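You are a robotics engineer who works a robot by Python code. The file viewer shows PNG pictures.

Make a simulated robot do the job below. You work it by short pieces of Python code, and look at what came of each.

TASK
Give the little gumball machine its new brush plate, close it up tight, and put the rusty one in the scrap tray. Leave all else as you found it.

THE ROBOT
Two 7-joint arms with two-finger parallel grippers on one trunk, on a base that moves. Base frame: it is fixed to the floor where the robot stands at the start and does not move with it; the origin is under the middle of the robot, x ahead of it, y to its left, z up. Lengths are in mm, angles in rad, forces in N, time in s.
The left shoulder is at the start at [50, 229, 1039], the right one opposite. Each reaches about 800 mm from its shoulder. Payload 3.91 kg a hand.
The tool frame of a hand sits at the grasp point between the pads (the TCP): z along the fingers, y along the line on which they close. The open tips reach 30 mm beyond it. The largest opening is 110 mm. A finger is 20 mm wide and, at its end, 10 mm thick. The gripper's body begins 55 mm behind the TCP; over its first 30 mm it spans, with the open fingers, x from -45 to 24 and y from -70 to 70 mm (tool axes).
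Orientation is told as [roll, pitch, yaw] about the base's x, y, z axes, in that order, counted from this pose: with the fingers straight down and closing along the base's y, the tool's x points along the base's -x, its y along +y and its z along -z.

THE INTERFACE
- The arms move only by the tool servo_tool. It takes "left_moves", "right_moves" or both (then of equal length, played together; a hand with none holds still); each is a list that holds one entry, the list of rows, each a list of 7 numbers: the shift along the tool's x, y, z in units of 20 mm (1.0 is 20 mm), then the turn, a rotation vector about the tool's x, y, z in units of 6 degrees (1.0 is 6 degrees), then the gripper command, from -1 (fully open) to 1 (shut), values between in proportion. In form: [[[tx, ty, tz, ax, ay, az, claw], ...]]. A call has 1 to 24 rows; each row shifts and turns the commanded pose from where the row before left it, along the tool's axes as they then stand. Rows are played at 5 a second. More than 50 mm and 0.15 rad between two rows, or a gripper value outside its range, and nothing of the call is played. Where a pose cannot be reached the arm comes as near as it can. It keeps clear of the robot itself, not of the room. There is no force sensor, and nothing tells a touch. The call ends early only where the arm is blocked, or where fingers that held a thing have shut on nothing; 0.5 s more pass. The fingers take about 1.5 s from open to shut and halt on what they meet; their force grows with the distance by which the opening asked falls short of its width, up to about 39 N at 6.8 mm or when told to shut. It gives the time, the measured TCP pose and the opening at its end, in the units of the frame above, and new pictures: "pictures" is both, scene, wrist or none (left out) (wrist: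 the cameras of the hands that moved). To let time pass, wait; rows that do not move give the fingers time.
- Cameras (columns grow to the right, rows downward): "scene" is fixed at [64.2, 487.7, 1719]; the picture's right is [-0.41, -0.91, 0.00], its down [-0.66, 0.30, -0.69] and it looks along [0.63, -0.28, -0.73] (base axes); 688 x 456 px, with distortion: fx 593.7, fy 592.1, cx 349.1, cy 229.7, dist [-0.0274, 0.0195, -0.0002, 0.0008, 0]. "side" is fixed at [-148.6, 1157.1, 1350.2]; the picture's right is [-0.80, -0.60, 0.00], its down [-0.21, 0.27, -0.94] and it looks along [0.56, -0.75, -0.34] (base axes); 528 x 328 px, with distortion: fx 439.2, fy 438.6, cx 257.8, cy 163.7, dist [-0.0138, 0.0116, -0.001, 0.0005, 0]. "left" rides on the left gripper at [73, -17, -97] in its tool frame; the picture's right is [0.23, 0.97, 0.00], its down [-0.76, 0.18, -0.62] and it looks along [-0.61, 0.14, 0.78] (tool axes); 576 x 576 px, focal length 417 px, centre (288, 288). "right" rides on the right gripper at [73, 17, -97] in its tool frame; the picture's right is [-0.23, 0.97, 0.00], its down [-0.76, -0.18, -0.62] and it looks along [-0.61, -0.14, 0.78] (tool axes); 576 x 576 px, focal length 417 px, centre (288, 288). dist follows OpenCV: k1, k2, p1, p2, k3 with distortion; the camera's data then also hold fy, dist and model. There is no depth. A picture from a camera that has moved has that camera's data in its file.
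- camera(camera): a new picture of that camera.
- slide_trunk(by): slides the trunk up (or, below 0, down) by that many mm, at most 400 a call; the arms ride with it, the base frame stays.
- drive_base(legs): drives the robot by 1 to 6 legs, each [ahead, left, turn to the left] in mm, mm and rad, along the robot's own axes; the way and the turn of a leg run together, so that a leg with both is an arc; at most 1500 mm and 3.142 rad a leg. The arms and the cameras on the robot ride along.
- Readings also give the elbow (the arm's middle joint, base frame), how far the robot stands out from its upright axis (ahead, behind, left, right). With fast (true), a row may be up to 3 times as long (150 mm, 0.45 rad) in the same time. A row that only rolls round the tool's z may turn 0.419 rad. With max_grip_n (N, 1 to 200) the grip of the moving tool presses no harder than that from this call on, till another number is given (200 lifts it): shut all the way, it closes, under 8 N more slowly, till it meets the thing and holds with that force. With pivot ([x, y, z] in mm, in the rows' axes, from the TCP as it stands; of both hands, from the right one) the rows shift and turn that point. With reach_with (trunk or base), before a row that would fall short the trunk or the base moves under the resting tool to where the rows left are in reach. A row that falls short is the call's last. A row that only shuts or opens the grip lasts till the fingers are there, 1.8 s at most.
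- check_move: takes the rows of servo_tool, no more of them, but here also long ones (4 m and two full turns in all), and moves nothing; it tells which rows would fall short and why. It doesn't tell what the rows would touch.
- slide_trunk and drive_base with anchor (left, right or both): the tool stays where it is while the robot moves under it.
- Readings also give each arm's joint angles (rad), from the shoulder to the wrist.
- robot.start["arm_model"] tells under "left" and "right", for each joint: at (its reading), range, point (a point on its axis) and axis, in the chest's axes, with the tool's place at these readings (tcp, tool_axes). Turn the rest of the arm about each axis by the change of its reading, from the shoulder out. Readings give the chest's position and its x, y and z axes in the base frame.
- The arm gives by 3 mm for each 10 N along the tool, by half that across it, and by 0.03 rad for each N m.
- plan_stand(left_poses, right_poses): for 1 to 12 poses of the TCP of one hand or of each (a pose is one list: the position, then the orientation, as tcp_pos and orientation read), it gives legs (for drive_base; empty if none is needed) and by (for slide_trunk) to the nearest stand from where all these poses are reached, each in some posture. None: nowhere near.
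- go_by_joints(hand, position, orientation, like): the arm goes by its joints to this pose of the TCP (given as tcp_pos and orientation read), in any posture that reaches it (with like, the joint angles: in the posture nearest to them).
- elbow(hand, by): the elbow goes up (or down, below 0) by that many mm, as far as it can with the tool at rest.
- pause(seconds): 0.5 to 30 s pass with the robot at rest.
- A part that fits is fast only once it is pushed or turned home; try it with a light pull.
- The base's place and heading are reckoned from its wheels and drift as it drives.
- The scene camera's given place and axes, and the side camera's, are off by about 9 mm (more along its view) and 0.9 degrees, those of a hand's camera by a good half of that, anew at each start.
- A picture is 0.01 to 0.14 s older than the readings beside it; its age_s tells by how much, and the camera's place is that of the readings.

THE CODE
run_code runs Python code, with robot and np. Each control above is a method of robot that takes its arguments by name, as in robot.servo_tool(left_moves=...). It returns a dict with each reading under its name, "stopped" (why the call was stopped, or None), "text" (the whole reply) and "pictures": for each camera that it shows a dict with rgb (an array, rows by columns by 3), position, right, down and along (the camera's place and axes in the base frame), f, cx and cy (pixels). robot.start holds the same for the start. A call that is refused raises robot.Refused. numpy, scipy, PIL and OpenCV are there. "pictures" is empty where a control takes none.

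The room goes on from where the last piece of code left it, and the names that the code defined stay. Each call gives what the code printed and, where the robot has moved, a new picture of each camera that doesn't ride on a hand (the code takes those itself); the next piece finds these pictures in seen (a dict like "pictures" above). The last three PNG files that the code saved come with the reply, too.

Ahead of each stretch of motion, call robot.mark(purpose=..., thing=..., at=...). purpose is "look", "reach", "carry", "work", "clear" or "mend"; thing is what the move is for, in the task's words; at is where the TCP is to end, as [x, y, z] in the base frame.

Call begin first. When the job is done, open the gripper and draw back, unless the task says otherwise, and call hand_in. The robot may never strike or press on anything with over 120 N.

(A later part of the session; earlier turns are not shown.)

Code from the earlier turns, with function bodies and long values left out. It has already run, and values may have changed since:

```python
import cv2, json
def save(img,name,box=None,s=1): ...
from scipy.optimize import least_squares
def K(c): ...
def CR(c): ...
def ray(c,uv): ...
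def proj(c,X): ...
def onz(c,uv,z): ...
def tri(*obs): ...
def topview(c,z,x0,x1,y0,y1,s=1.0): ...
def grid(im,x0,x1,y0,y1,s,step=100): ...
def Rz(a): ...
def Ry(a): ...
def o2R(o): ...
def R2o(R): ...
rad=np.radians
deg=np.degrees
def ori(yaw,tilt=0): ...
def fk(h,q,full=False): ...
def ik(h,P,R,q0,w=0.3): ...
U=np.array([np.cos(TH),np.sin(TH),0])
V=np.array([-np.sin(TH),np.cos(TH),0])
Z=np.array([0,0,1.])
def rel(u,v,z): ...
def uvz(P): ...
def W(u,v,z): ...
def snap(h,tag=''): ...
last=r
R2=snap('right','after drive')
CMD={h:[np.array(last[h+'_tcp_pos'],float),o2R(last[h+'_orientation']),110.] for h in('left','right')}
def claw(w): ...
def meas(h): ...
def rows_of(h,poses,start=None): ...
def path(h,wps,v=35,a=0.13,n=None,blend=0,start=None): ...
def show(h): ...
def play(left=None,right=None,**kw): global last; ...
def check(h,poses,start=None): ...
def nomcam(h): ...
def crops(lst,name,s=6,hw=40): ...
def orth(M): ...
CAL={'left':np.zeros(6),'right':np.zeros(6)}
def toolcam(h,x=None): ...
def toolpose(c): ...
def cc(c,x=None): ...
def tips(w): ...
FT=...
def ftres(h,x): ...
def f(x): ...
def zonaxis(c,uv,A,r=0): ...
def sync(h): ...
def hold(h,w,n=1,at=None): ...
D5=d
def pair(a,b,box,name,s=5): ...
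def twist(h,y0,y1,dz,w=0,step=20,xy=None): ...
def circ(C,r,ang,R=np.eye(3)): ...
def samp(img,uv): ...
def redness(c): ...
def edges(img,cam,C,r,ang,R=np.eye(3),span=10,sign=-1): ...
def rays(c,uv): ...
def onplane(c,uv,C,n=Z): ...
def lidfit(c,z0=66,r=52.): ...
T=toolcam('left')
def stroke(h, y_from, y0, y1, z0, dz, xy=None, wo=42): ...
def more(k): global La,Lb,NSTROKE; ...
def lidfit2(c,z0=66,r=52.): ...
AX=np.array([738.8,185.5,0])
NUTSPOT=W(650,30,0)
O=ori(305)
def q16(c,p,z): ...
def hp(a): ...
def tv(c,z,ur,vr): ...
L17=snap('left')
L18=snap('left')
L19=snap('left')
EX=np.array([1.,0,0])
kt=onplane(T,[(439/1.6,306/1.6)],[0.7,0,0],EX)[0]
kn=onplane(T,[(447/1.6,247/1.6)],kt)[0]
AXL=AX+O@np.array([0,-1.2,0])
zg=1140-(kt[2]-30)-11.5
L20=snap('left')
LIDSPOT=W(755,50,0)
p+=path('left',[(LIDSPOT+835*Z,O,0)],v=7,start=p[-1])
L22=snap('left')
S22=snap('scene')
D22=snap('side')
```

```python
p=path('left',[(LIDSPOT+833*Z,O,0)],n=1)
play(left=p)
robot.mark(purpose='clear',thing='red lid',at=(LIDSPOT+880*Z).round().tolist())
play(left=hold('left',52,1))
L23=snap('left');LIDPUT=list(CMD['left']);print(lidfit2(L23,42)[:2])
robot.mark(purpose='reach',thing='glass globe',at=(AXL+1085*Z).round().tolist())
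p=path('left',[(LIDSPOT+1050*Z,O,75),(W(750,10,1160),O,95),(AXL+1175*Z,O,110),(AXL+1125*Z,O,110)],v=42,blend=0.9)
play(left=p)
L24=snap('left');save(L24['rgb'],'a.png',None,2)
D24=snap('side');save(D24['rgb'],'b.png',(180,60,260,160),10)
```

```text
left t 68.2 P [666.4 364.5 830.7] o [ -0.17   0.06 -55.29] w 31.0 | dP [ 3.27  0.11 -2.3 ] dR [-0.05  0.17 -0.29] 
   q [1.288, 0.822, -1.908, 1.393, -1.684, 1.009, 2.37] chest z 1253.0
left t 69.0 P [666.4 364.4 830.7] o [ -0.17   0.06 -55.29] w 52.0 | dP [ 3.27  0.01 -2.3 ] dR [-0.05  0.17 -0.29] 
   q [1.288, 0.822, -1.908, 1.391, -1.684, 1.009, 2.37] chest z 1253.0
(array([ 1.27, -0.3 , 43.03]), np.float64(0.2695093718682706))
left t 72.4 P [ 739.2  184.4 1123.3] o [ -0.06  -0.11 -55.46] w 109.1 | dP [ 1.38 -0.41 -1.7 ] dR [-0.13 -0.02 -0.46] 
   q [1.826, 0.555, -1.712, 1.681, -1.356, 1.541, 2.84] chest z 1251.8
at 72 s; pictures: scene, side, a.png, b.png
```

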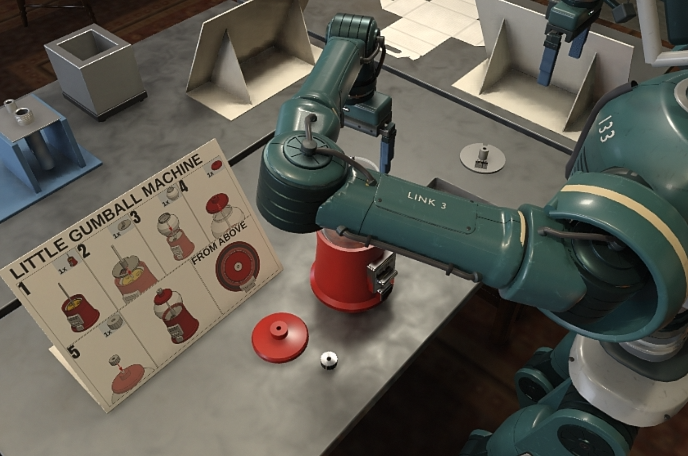

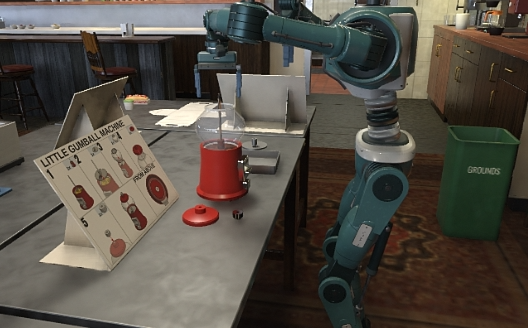

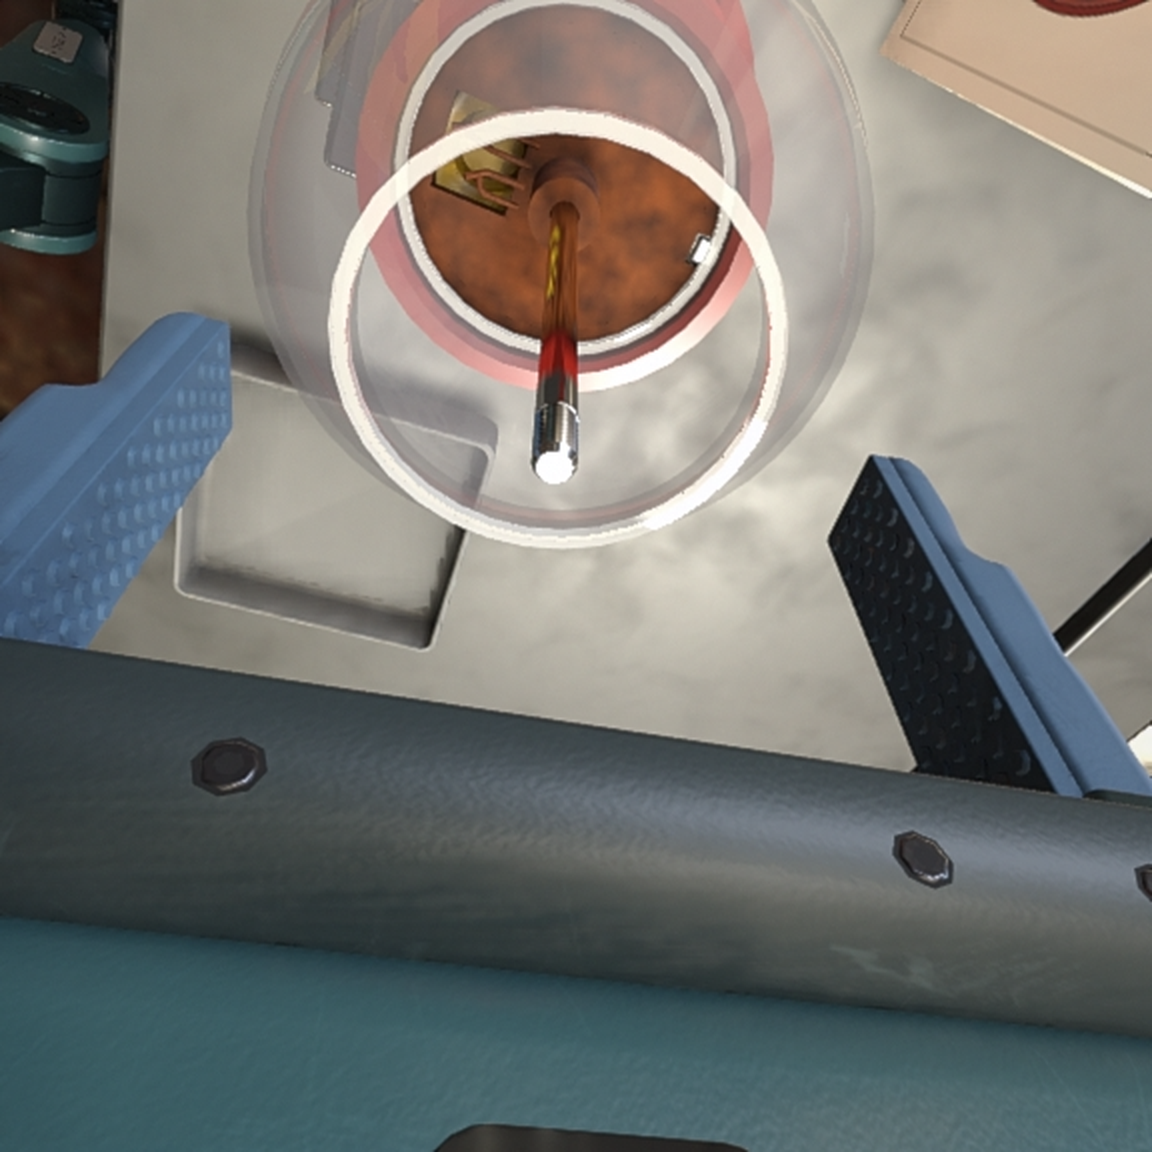

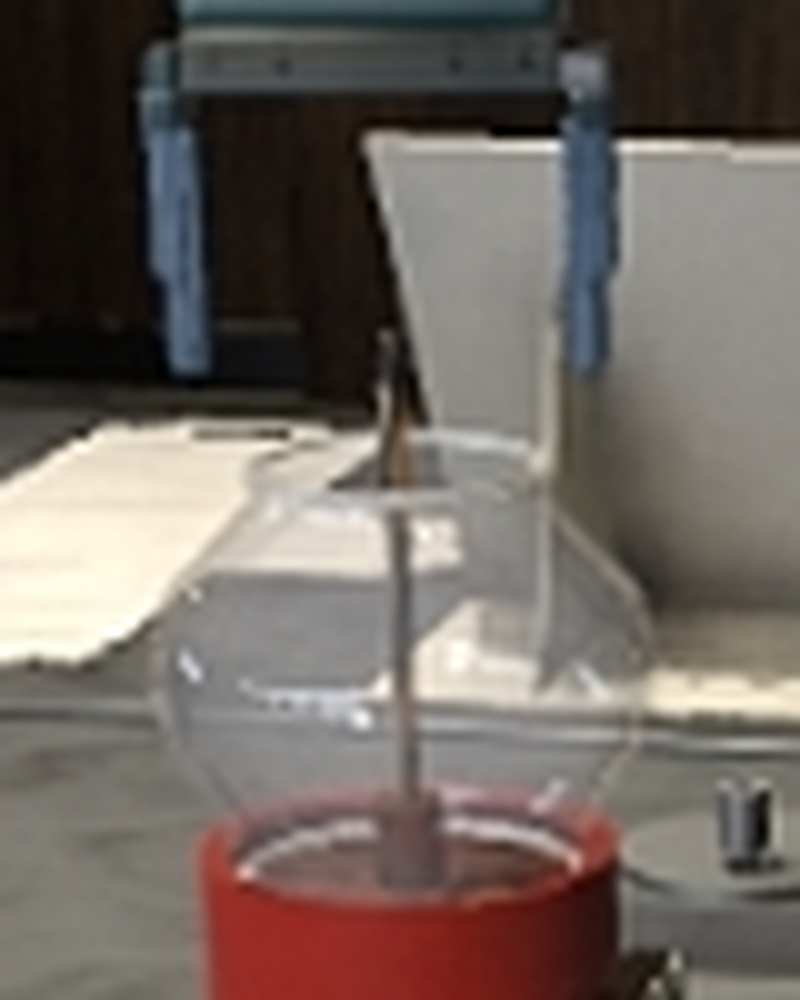

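```python
def gray(c): return c['rgb'].astype(float).mean(2)
def fitc(cam,uv,x0=0.9):
    uv=np.array(uv,float)
    s=least_squares(lambda x:np.linalg.norm(onplane(cam,uv,[x0,x[0],x[1]])-[x0,x[0],x[1]],axis=1)-x[2],[0,80,45]);return s.x,np.std(s.fun)
x,sd=fitc(T,np.array([(328,330),(790,335),(560,107),(557,548)])/2);print('rim',x,sd)
e,g=edges(gray(L24),T,[0.9,x[0],x[1]],x[2],np.arange(0,360,5),span=3);print(fitc(T,e))
print('base rim outer',fitc(T,np.array([(358,160),(774,170),(560,392),(410,310),(748,30),(735,290)])/2))
print('ring outer',fitc(T,np.array([(394,170),(737,175),(590,353),(530,352),(440,300),(440,55),(680,42)])/2))
print('hub top',onplane(T,[(564/2,211/2)],[0.9,0,0],EX),'rod top',onplane(T,[(555/2,467/2)],[0.9,0,0],EX))
ht=onplane(T,[(564/2,211/2)],[0.9,0,0],EX)[0];print('hub r',onplane(T,[(528/2,211/2),(600/2,211/2)],ht))
print('hub foot',onplane(T,[(567/2,157/2)],[11.4,0,0],EX))
c=cc(L24)
for z in (925,935):
    k=onz(c,(700/2,249/2),z);w=[onz(c,np.array(p)/2,z) for p in[(431,181),(459,91),(504,215)]]
    print(z,uvz(k),[uvz(a) for a in w],deg(np.arctan2(*(k-(w[0]+w[1])/2)[[1,0]])))
save(L24['rgb'],'a.png',(150,0,420,290),4)
```

```text
rim [ 0.05 58.77 45.48] 0.09267302207638614
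(array([-0.04, 58.03, 45.14]), np.float64(0.14565836184917952))
base rim outer (array([ -0.06, 182.14,  65.55]), np.float64(1.4107670502336522))
ring outer (array([ -0.43, 179.42,  52.56]), np.float64(0.5698303531135733))
hub top [[  0.9   -0.6  165.14]] rod top [[ 0.9   0.08 20.44]]
hub r [[ -1.47 -11.09 165.14]
 [  3.27   9.88 165.14]]
hub foot [[ 11.4   -2.2  184.18]]
925 [ 797.84 -146.9   925.  ] [array([ 705.86, -161.22,  925.  ]), array([ 706.65, -132.87,  925.  ]), array([ 731.59, -162.14,  925.  ])] 25.089572409867678
935 [ 795.34 -144.5   935.  ] [array([ 706.47, -158.33,  935.  ]), array([ 707.24, -130.94,  935.  ]), array([ 731.33, -159.22,  935.  ])] 25.08957240986768
at 72 s; pictures: a.png
```

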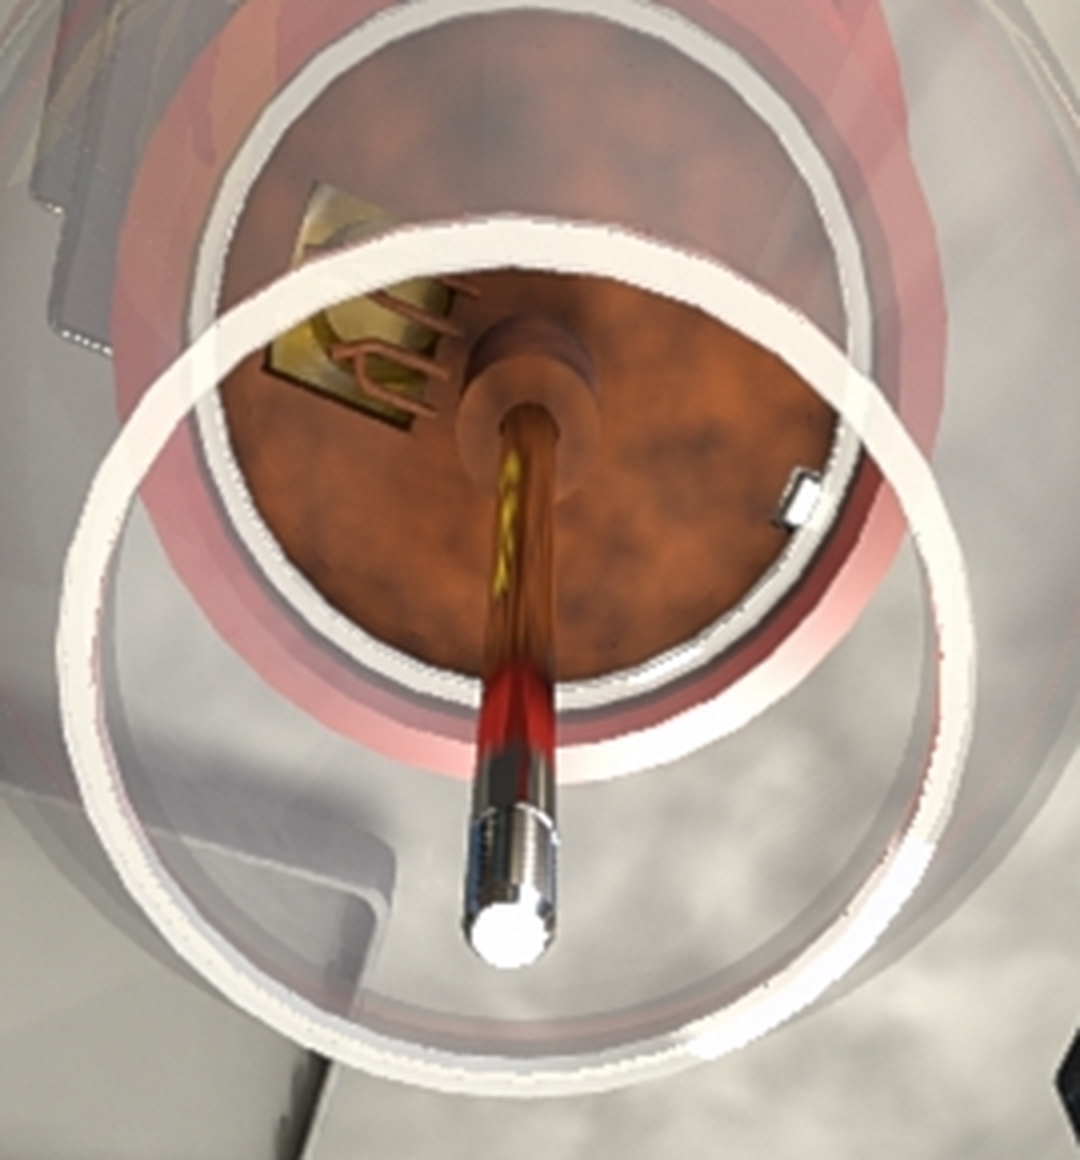

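```python
p=path('left',[(AXL+1088.7*Z,O,110)],v=12);p+=hold('left',0,1,p[-1])
play(left=p)
L25=snap('left');GLOBEGRIP=list(CMD['left']);D25=snap('side')
def rimfit(c,z0=22,r=45.2):
    C=np.array([0.9,0,z0]);ang=np.r_[np.arange(-65,66,4),np.arange(160,200,4)]
    for sp in(4,2.5):
        e,g=edges(gray(c),T,C,r,ang,span=sp)
        s=least_squares(lambda x:np.linalg.norm(onplane(T,e,x)-x,axis=1)-r,C,loss='cauchy',f_scale=0.3);C=s.x
    return C,np.median(abs(s.fun))
print(rimfit(L25))
if 85<last['left_width']<95:
    robot.mark(purpose='carry',thing='glass globe: lift off and hold aside',at=W(748,30,1277).round().tolist())
    play(left=path('left',[(AXL+1120*Z,O,0)],v=10))
L26=snap('left');D26=snap('side');print(rimfit(L26))
pair(L25,L26,(60,0,500,400),'a.png',1.7);pair(D25,D26,(175,50,275,210),'c.png',6)
```

```text
left t 74.8 P [ 738.1  182.6 1086.9] o [ -0.06  -0.11 -55.46] w 91.1 | dP [ 0.28 -2.21 -1.8 ] dR [-0.13 -0.02 -0.46] 
   q [1.765, 0.559, -1.745, 1.698, -1.415, 1.48, 2.852] chest z 1251.7
(array([ 1.13, -0.23, 22.19]), np.float64(0.11825814291600523))
left t 76.2 P [ 738.4  183.6 1118.4] o [ -0.06  -0.11 -55.46] w 91.1 | dP [ 0.58 -1.21 -1.6 ] dR [-0.13 -0.02 -0.46] 
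   q [1.81, 0.557, -1.712, 1.684, -1.368, 1.534, 2.843] chest z 1251.7
(array([ 1.01, -0.14, 22.31]), np.float64(0.05599385079607089))
at 76 s; pictures: scene, side, a.png, c.png
```

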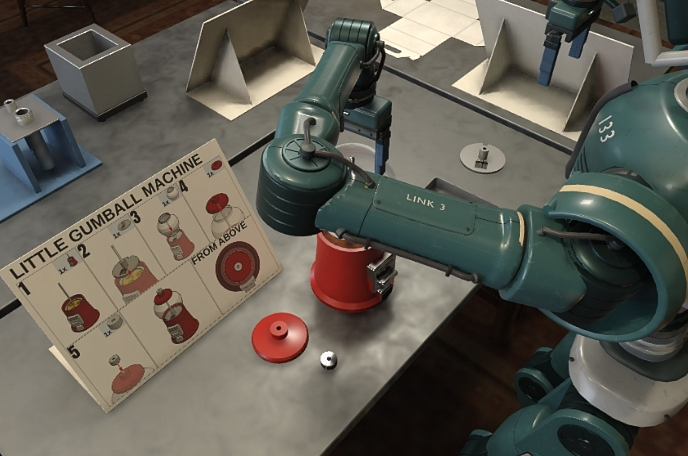

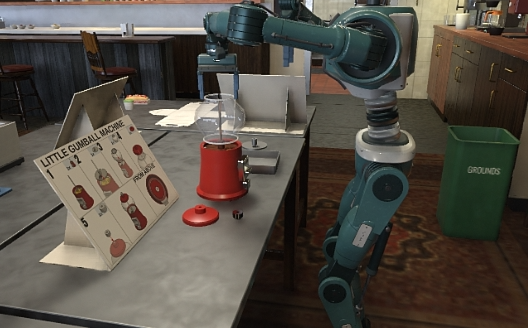

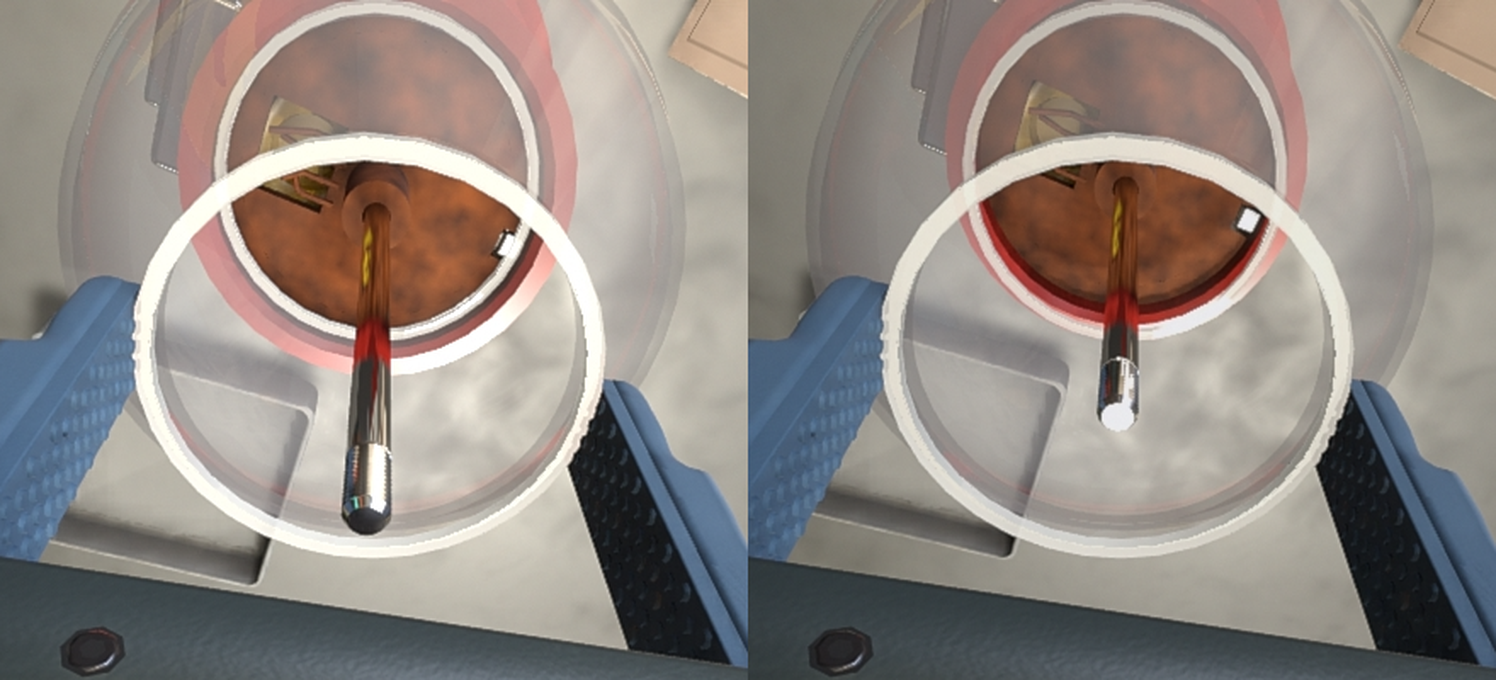

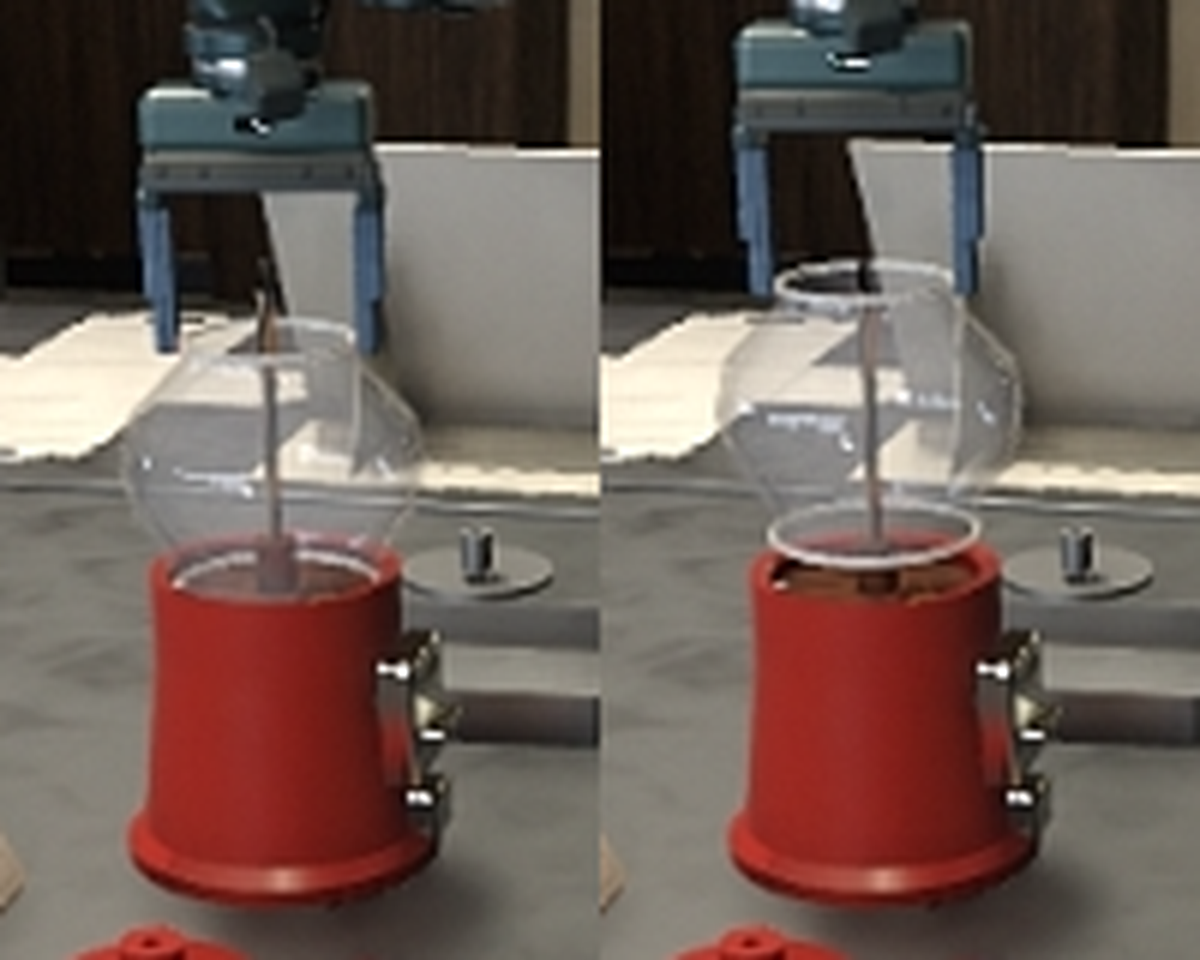

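```python
c=cc(R2)
for z in(815,820,825): print(z,'tray',[q16(R2,p,z) for p in[(558,104),(605,337),(850,16),(833,283)]],'L24',[uvz(onz(cc(L24),np.array(p)/2,z))[:2] for p in[(173,594),(432,651),(497,446)]])
e,g=edges(gray(R2),c,onz(c,(396/1.6,322/1.6),784),54,np.arange(0,360,5),span=5)
s=least_squares(lambda x:np.linalg.norm(onplane(c,e,[0,0,784])[:,:2]-x[:2],axis=1)-x[2],[950,-270,54],loss='cauchy');print(s.x,uvz([*s.x[:2],0]));NEW=np.array([*s.x[:2],0])
def tvxy(c,C,z,hw,s=6):
    g=np.arange(-hw,hw,1/s)+0.5/s;vv,uu=np.meshgrid(-g,-g);P=np.array([C[0],C[1],z])+uu[...,None]*U+vv[...,None]*V
    uv=proj(c,P.reshape(-1,3)).reshape(*uu.shape,2).astype(np.float32)-0.5
    return cv2.remap(c['rgb'],uv[...,0],uv[...,1],cv2.INTER_CUBIC)
save(np.hstack([tvxy(c,NEW,784,70,5),tvxy(cc(L24),[739.3,184.6],932,70,5)]),'a.png')
n=onz(c,(351/1.6,364/1.6),784);print('notch',deg(np.arctan2(*(n-NEW)[[1,0]])))
ROD=np.array([739.2,184.6,0])
def tcp_for(corner,R): return np.array(corner)-R@np.array([10,0,30.])
for hd in(15,25,35):
    Rm=ori(25+hd,45);Rn=ori(-43+hd,45);Rt=ori(15,45)
    w=[(tcp_for(ROD+936*Z,Rm)-Rm[:,2]*80,Rm,45),(tcp_for(ROD+936*Z,Rm),Rm,45),(tcp_for(ROD+1130*Z,Rm),Rm,45),(tcp_for(W(690,-400,1100),Rt),Rt,45),(tcp_for(W(690,-400,792),Rt),Rt,45),(tcp_for(NEW+880*Z,Rn),Rn,45),(tcp_for(NEW+788*Z,Rn),Rn,45)]
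    check('right',w)
    print(hd,'camera at new plate',uvz(w[-1][0]+Rn@np.array([80,15,-107.])))
```

```text
815 tray [array([ 614.6 , -486.98]), array([ 781.37, -473.68]), array([ 607.19, -318.35]), array([ 774.59, -309.18])] L24 [array([ 615.06, -492.93]), array([ 782.01, -478.17]), array([ 771.16, -311.36])]
820 tray [array([ 613.54, -487.4 ]), array([ 778.48, -474.25]), array([ 606.22, -320.62]), array([ 771.77, -311.55])] L24 [array([ 616.4 , -487.78]), array([ 781.29, -473.2 ]), array([ 770.58, -308.45])]
825 tray [array([ 612.48, -487.83]), array([ 775.6 , -474.82]), array([ 605.24, -322.89]), array([ 768.96, -313.92])] L24 [array([ 617.75, -482.63]), array([ 780.58, -468.24]), array([ 770.  , -305.54])]
[ 950.38 -256.26   55.48] [ 753.04 -633.9     0.  ]
notch -37.77482553524231
every row is in reach
15 camera at new plate [ 676.93 -507.98  835.38]
every row is in reach
25 camera at new plate [ 656.22 -523.11  835.38]
every row is in reach
35 camera at new plate [ 638.45 -541.6   835.38]
at 76 s; pictures: scene, side, a.png
```

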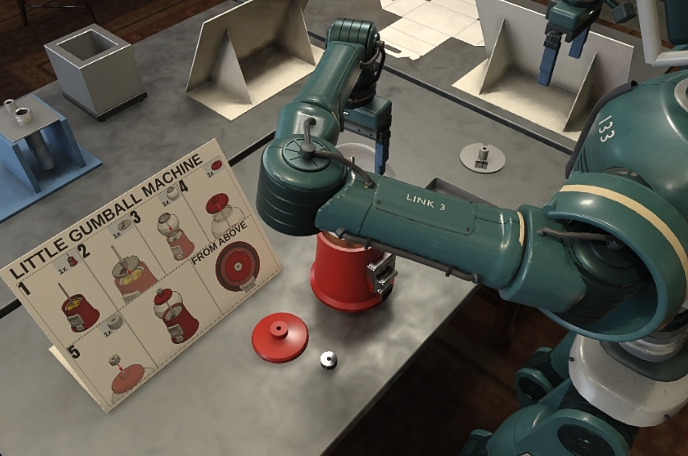

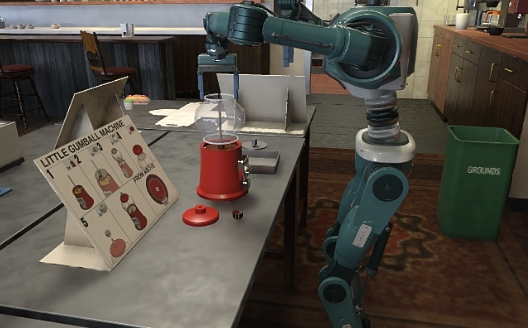

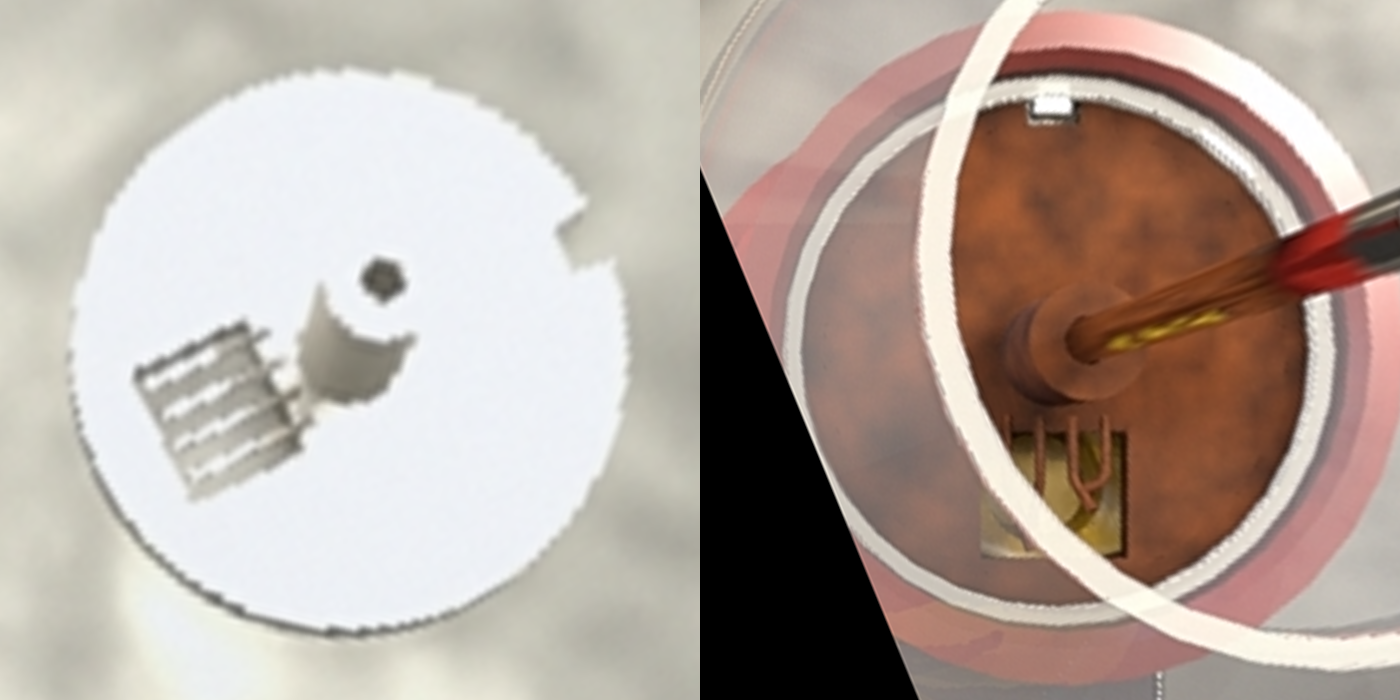

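```python
RM=ori(55,45)
G0=tcp_for(ROD+936*Z,RM)
GLOBEPARK=W(748,35,1280)
pl=path('left',[(AXL+1280*Z,O,0)],v=32)
pl+=path('left',[(GLOBEPARK,O,0)],v=30,start=pl[-1])
pr=hold('right',110,2)+path('right',[(G0-RM[:,2]*90,RM,46)],v=34,a=0.1)
print(len(pl),len(pr));check('left',pl);check('right',pr)
robot.mark(purpose='reach',thing='rusty brush plate (left hand holds the globe aside)',at=G0.round().tolist())
play(left=pl,right=pr)
L27=snap('left');R3=snap('right');print(rimfit(L27))
save(L27['rgb'],'a.png',None,1.6);save(R3['rgb'],'b.png',None,2)
```

```text
15 15
every row is in reach
every row is in reach
left t 79.9 P [ 666.9  347.6 1277.3] o [ -0.06  -0.11 -55.46] w 91.1 | dP [ 3.77 -0.24 -2.7 ] dR [-0.13 -0.02 -0.46] 
   q [2.211, 0.85, -1.826, 1.478, -1.173, 1.841, 2.363] chest z 1252.6
right t 79.9 P [ 696.8  119.5 1027.7] o [  0.23 -44.92  54.77] w 45.0 | dP [ 2.21 -1.38 -0.22] dR [ 0.03  0.18 -0.06] 
   q [1.204, 0.255, -1.571, 2.07, -2.679, 1.428, -1.838] chest z 1252.6
(array([ 1.04, -0.11, 22.27]), np.float64(0.05576356206045574))
at 80 s; pictures: scene, side, a.png, b.png
```

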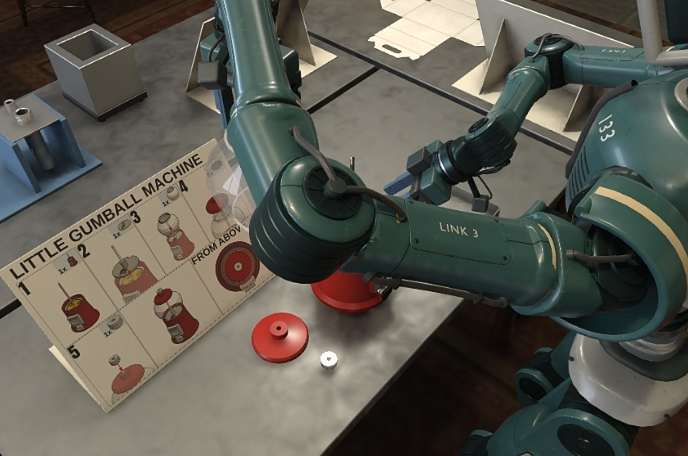

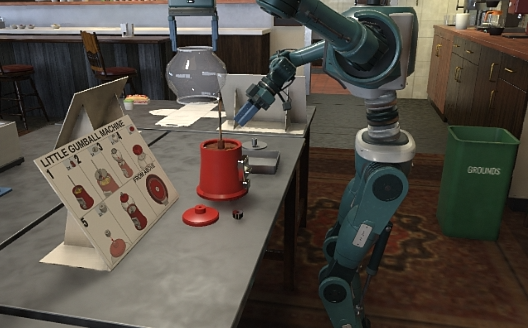

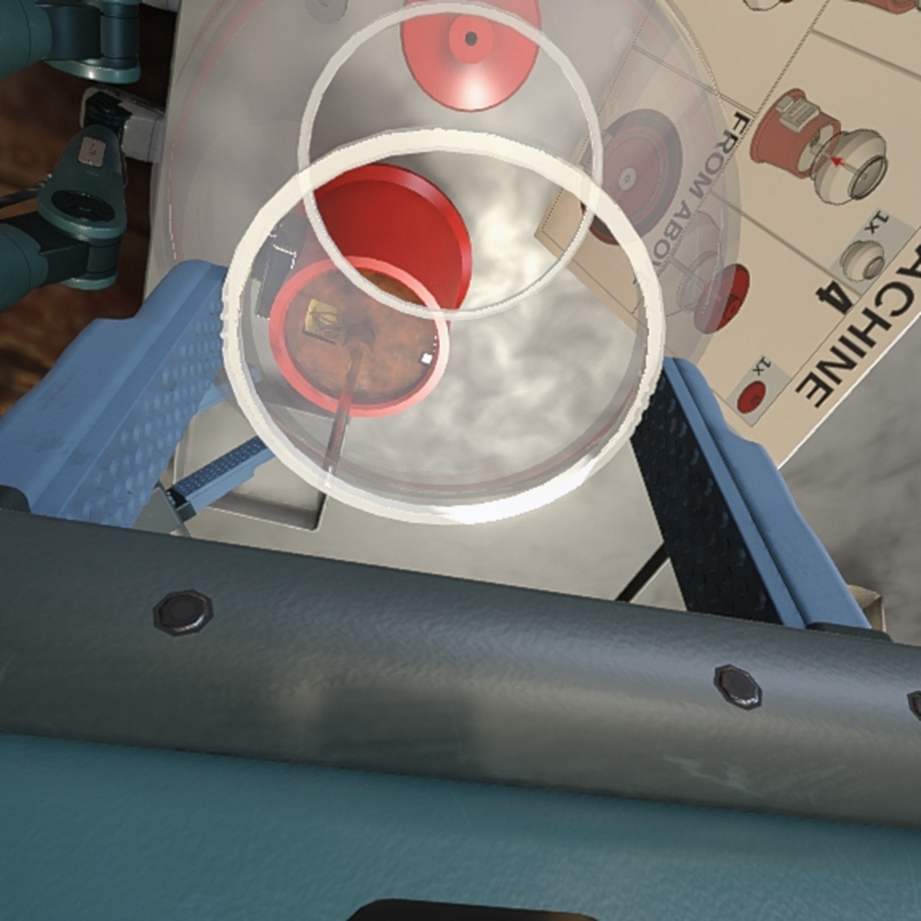

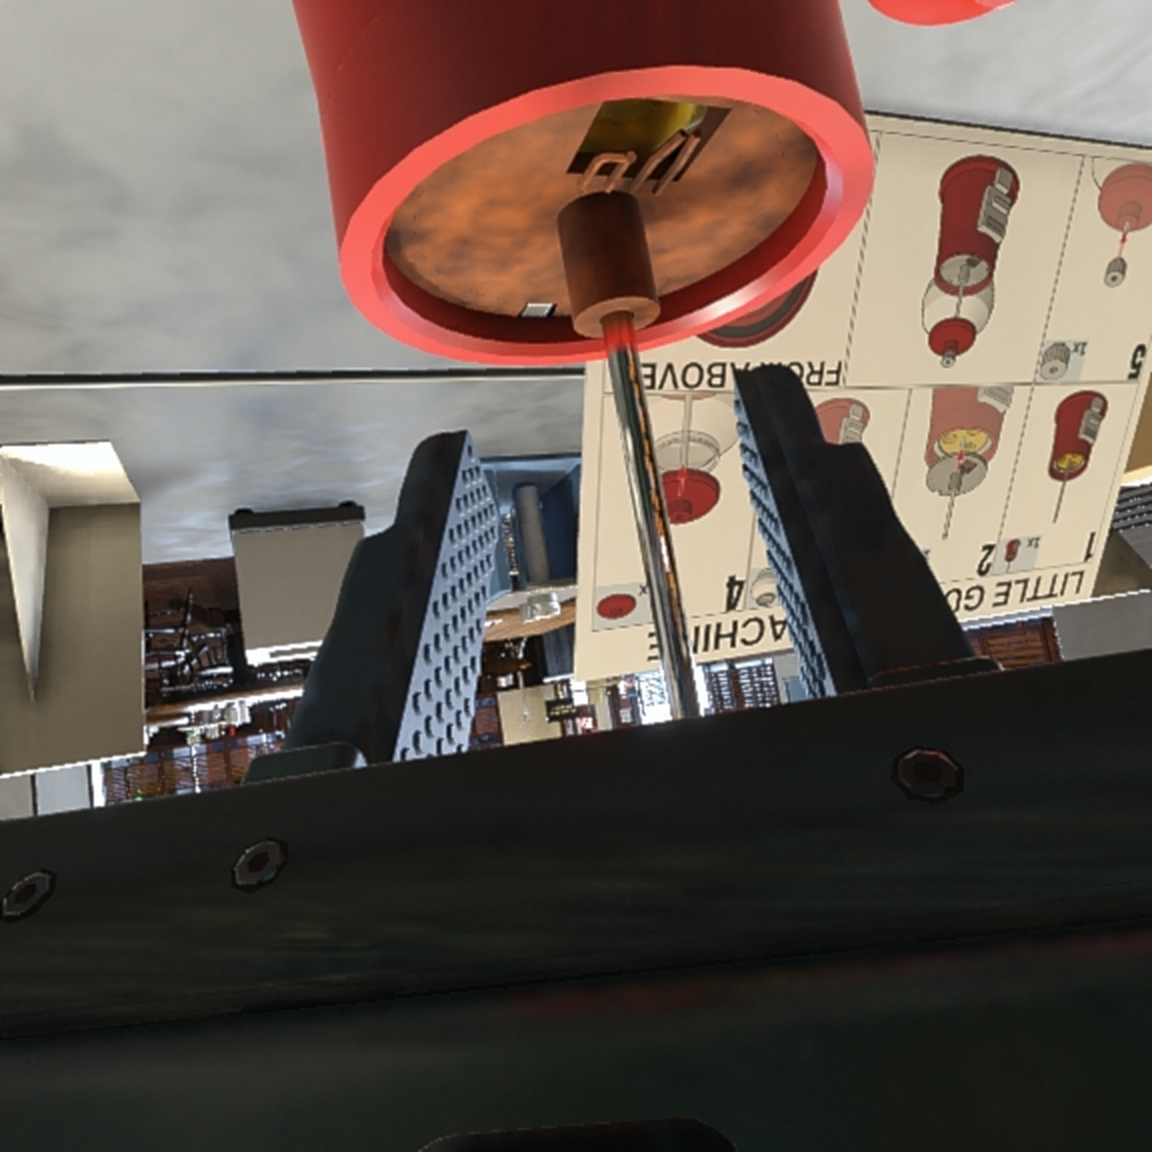

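```python
FT['right'].append((45.0,[(469/2,430/2),(498/2,518/2),(733/2,369/2),(743/2,468/2)]))
s=least_squares(lambda x:ftres('right',x),np.zeros(6));CAL['right']=s.x;print(s.x,s.fun)
TR=toolcam('right')
c=cc(R3);H=Rz(rad(55))@EX;HL=Rz(rad(145))@EX
def hz(P): P=np.array(P)-ROD;return np.array([P@H,P@HL,P[2]])
print('hub top',hz(onplane(c,[(616.5/2,316/2)],ROD,H)[0]),'foot',hz(onplane(c,[(597/2,192/2)],ROD-11*H,H)[0]))
print('hub edges',[hz(p) for p in onplane(c,[(574/2,326/2),(660/2,307/2),(604/2,335/2),(637/2,328/2),(671/2,715/2),(703/2,710/2)],ROD,H)])
pts=np.array([(340,270),(380,325),(450,357),(540,366),(700,339),(790,288),(850,226),(874,160),(850,110),(780,77),(690,66),(590,74),(480,112),(400,165),(350,220)])/2
for z in(938,941,944,947):
    Q=onplane(c,pts,[0,0,z]);s=least_squares(lambda x:np.linalg.norm(Q[:,:2]-x[:2],axis=1)-x[2],[739,185,65]);print(z,hz([*s.x[:2],z]),s.x[2].round(1),s.fun.std().round(2))
print('key',tri((c,(538/2,310/2)),(cc(L27),(427/1.6,358/1.6)),(cc(L26),(60+(1248-748)/1.7,219/1.7))))
print('win',tri((c,(566/2,173/2)),(cc(L24),(504/2,215/2))))
print('hub',tri((c,(616.5/2,316/2)),(cc(L24),(564/2,211/2))))
save(np.hstack([tvxy(c,ROD,932,70,5),tvxy(cc(L27),ROD,932,70,5)]),'a.png')
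```

```text
[ 1.07 -5.87 -1.73 -0.08 -0.29  0.17] [-1.82 -1.56  0.79  0.79 -0.01 -2.09  0.09  0.82  0.58 -2.37  3.22  0.86 -2.37  1.24 -0.25  2.66  0.36 -1.96 -0.58 -0.27 -0.97  0.58]
hub top [  0.    0.9 957.6] foot [-11.     2.1  930.78]
hub edges [array([  0.  , -10.05, 957.63]), array([  0.  ,  11.89, 957.87]), array([  0.  ,  -3.02, 961.71]), array([  0.  ,   5.36, 961.85]), array([   0.  ,   -3.42, 1056.94]), array([   0.  ,    4.18, 1056.98])]
938 [  9.46   0.97 938.  ] 68.7 1.58
941 [  3.58   1.19 941.  ] 66.7 1.54
944 [ -2.3   1.4 944. ] 64.8 1.49
947 [ -8.18   1.62 947.  ] 62.9 1.45
key (array([785.16, 205.4 , 931.63]), [np.float64(1.6), np.float64(1.5), np.float64(0.7)])
win (array([730.11, 164.15, 931.2 ]), [np.float64(0.6), np.float64(0.6)])
hub (array([738.07, 184.59, 957.88]), [np.float64(0.0), np.float64(0.0)])
at 80 s; pictures: a.png
```

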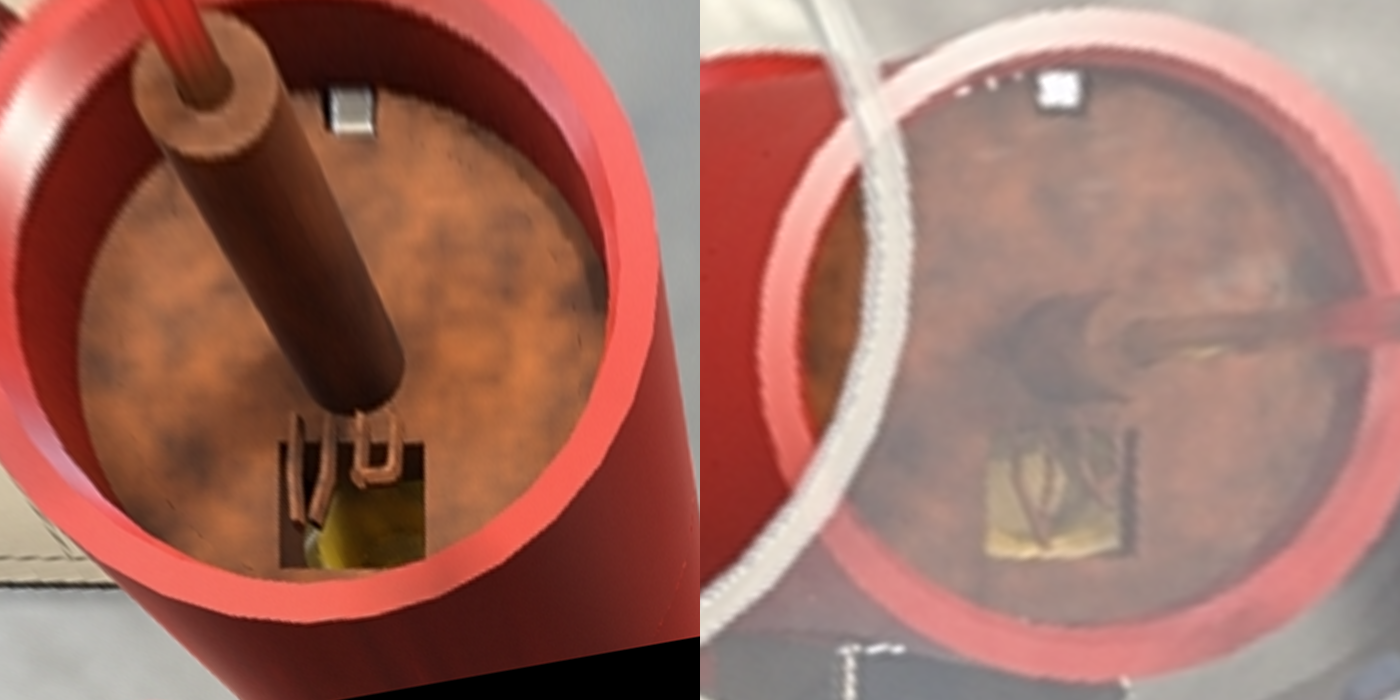

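```python
CMD['right'][0]=CMD['right'][0]+np.array([2.5,-1.5,-0.3])
RODR=ROD+0.8*HL
G1=tcp_for(RODR+2*H+938.5*Z,RM)
robot.mark(purpose='reach',thing='rusty brush plate',at=G1.round().tolist())
play(right=path('right',[(G1,RM,40)],v=20))
R4=snap('right');L28=snap('left');D28=snap('side')
save(R4['rgb'],'a.png',None,2);save(D28['rgb'],'b.png',(180,80,300,200),8)
print(rimfit(L28));show('left')
```

```text
right t 81.6 P [731.5 175.2 967.6] o [  0.29 -44.81  54.83] w 42.2 | dP [-0.08  0.09  0.82] dR [-0.04  0.28  0.03] 
   q [1.134, 0.15, -1.618, 1.731, -2.744, 1.204, -1.902] chest z 1252.4
(array([ 1.04, -0.1 , 22.28]), np.float64(0.05918888542559131))
left t 81.6 P [ 667.   347.3 1277.3] o [ -0.06  -0.11 -55.46] w 91.1 | dP [ 3.87 -0.54 -2.7 ] dR [-0.13 -0.02 -0.46] 
   q [2.211, 0.85, -1.826, 1.478, -1.173, 1.843, 2.363] chest z 1252.4
at 82 s; pictures: scene, side, a.png, b.png
```

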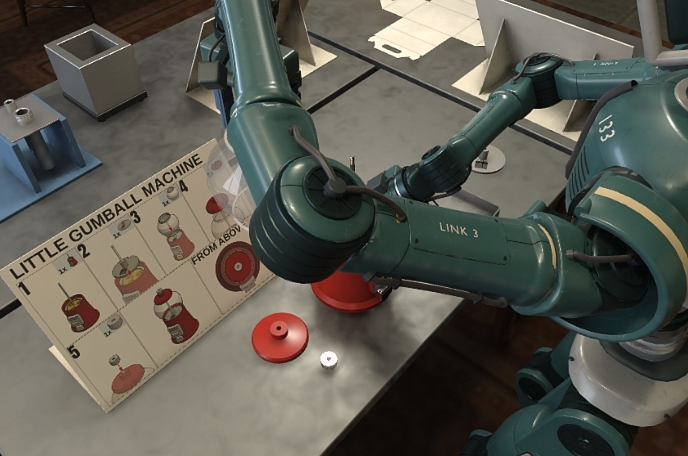

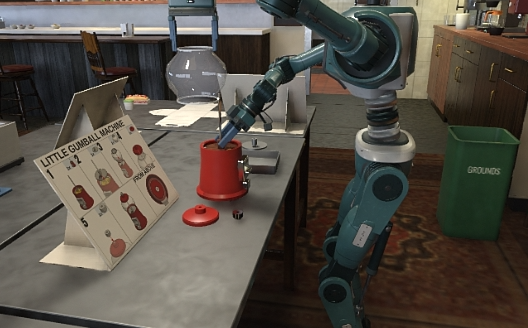

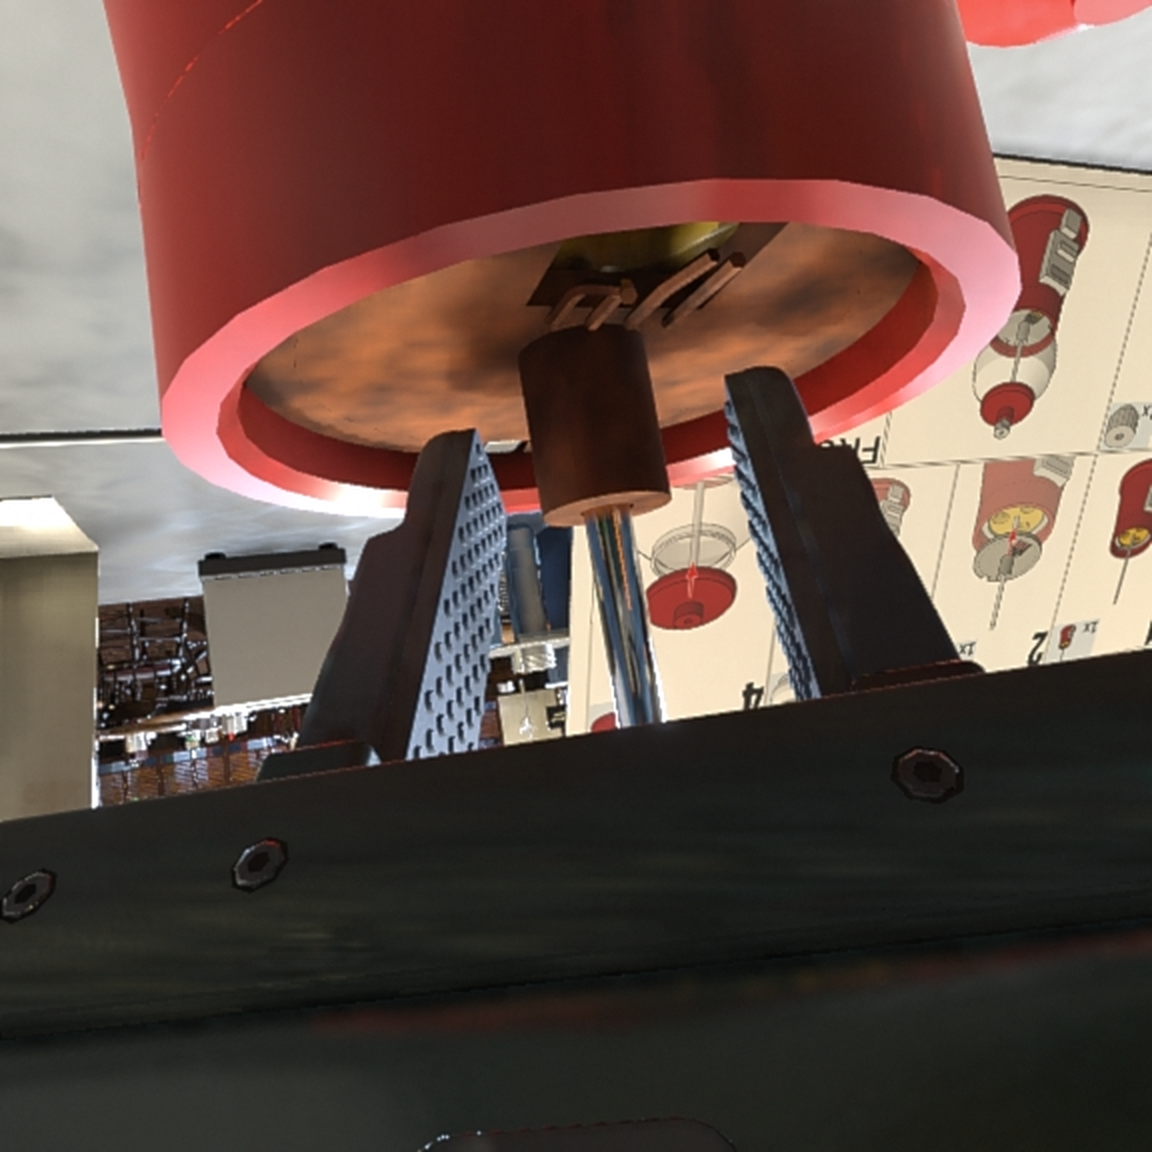

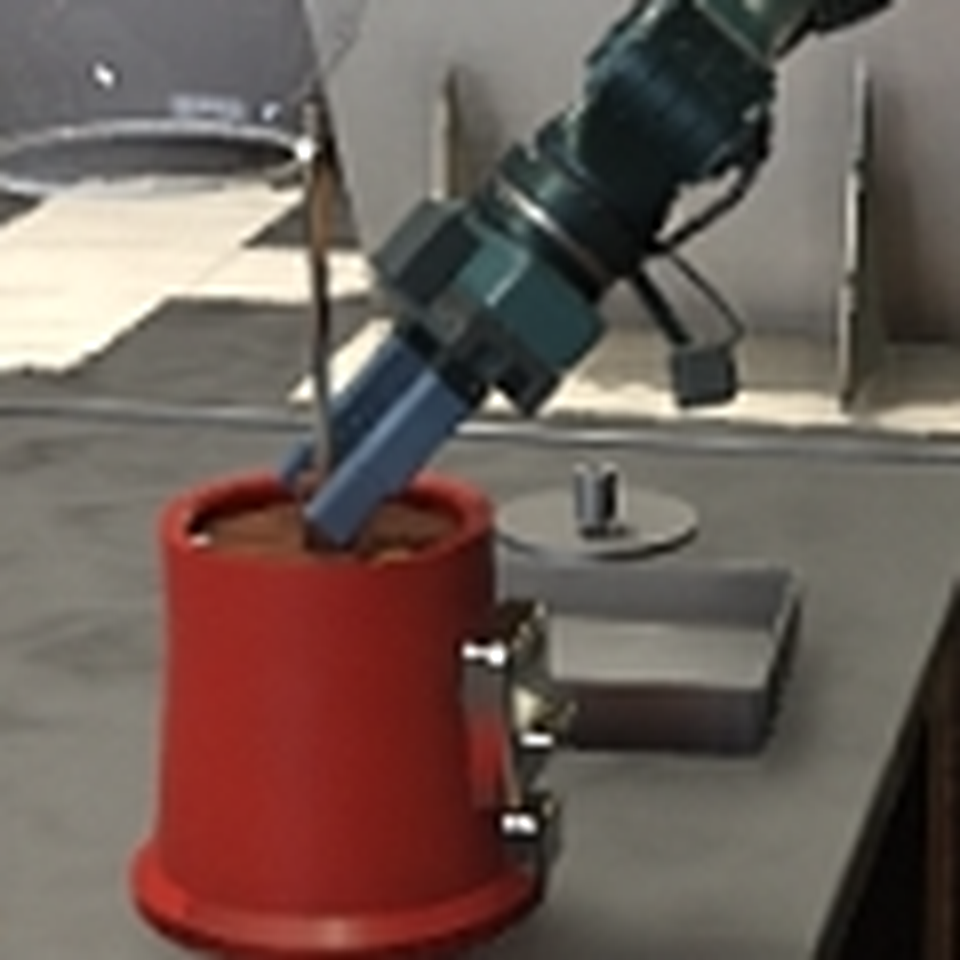

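```python
FT['right'].append((42.2,[(476/2,428/2),(505/2,517/2),(725/2,375/2),(735/2,470/2)]))
FT['right'][1][1][2]=(733/2,372/2)
s=least_squares(lambda x:ftres('right',x),np.zeros(6));CAL['right']=s.x;print(s.x,s.fun);TR=toolcam('right')
# level frame that rides with the right hand: x ahead, y left, z up, origin at the fingers' lowest corner
R45=ori(0,45)
def levelcam():
    t=toolcam('right');return dict(t,position=R45@(t['position']-[10,0,30]),right=R45@t['right'],down=R45@t['down'],along=R45@t['along'])
LV=levelcam();print(LV['position'])
q=onplane(LV,np.array([(525,398),(655,398),(544,520),(671,497),(618,727),(664,720)])/2,[-2,0,0],EX);print(q)
dy=q[:4,1].mean();print(dy)
G2=G1+HL*dy
p=path('right',[(G2,RM,36)],n=1);p+=hold('right',0,1,p[-1])
play(right=p)
R5=snap('right');L29=snap('left');PLGRIP=list(CMD['right'])
robot.mark(purpose='carry',thing='rusty brush plate: off the rod, to the scrap tray',at=W(675,-398,822).round().tolist())
if 18<last['right_width']<25:
    play(right=path('right',[(G2+30*Z,RM,0)],v=9))
R6=snap('right');L30=snap('left')
save(R5['rgb'],'a.png',(0,0,576,400),2);save(R6['rgb'],'b.png',(0,0,576,400),2)
d=snap('side');pair(D28,d,(185,80,285,210),'c.png',6)
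```

```text
[ 1.63 -6.01 -1.23 -0.11 -0.55  0.11] [-2.29 -1.32  0.41  0.93  0.22 -1.61  0.08  1.17  0.37 -2.08  3.    1.04 -2.29 -0.51 -0.3   2.92  0.91 -1.84  3.13  0.74 -2.61 -1.36 -0.15  2.59
  0.54 -2.   -0.41 -0.38 -1.82  0.37]
[-136.37   10.99   44.97]
[[ -2.   -11.74  -2.27]
 [ -2.     9.68   2.43]
 [ -2.   -11.92  18.9 ]
 [ -2.     9.33  19.2 ]
 [ -2.    -5.52  54.24]
 [ -2.     1.92  54.28]]
-1.1628069704287975
right t 82.3 P [731.7 175.3 968. ] o [  0.29 -44.81  54.83] w 21.2 | dP [-0.83  0.85  1.22] dR [-0.04  0.28  0.03] 
   q [1.136, 0.152, -1.616, 1.731, -2.74, 1.203, -1.906] chest z 1252.4
right t 83.7 P [730.9 175.1 997.3] o [  0.29 -44.81  54.83] w 20.9 | dP [-1.63  0.65  0.52] dR [-0.04  0.28  0.03] 
   q [1.187, 0.152, -1.581, 1.773, -2.679, 1.251, -1.92] chest z 1252.4
at 84 s; pictures: scene, side, a.png, b.png, c.png
```

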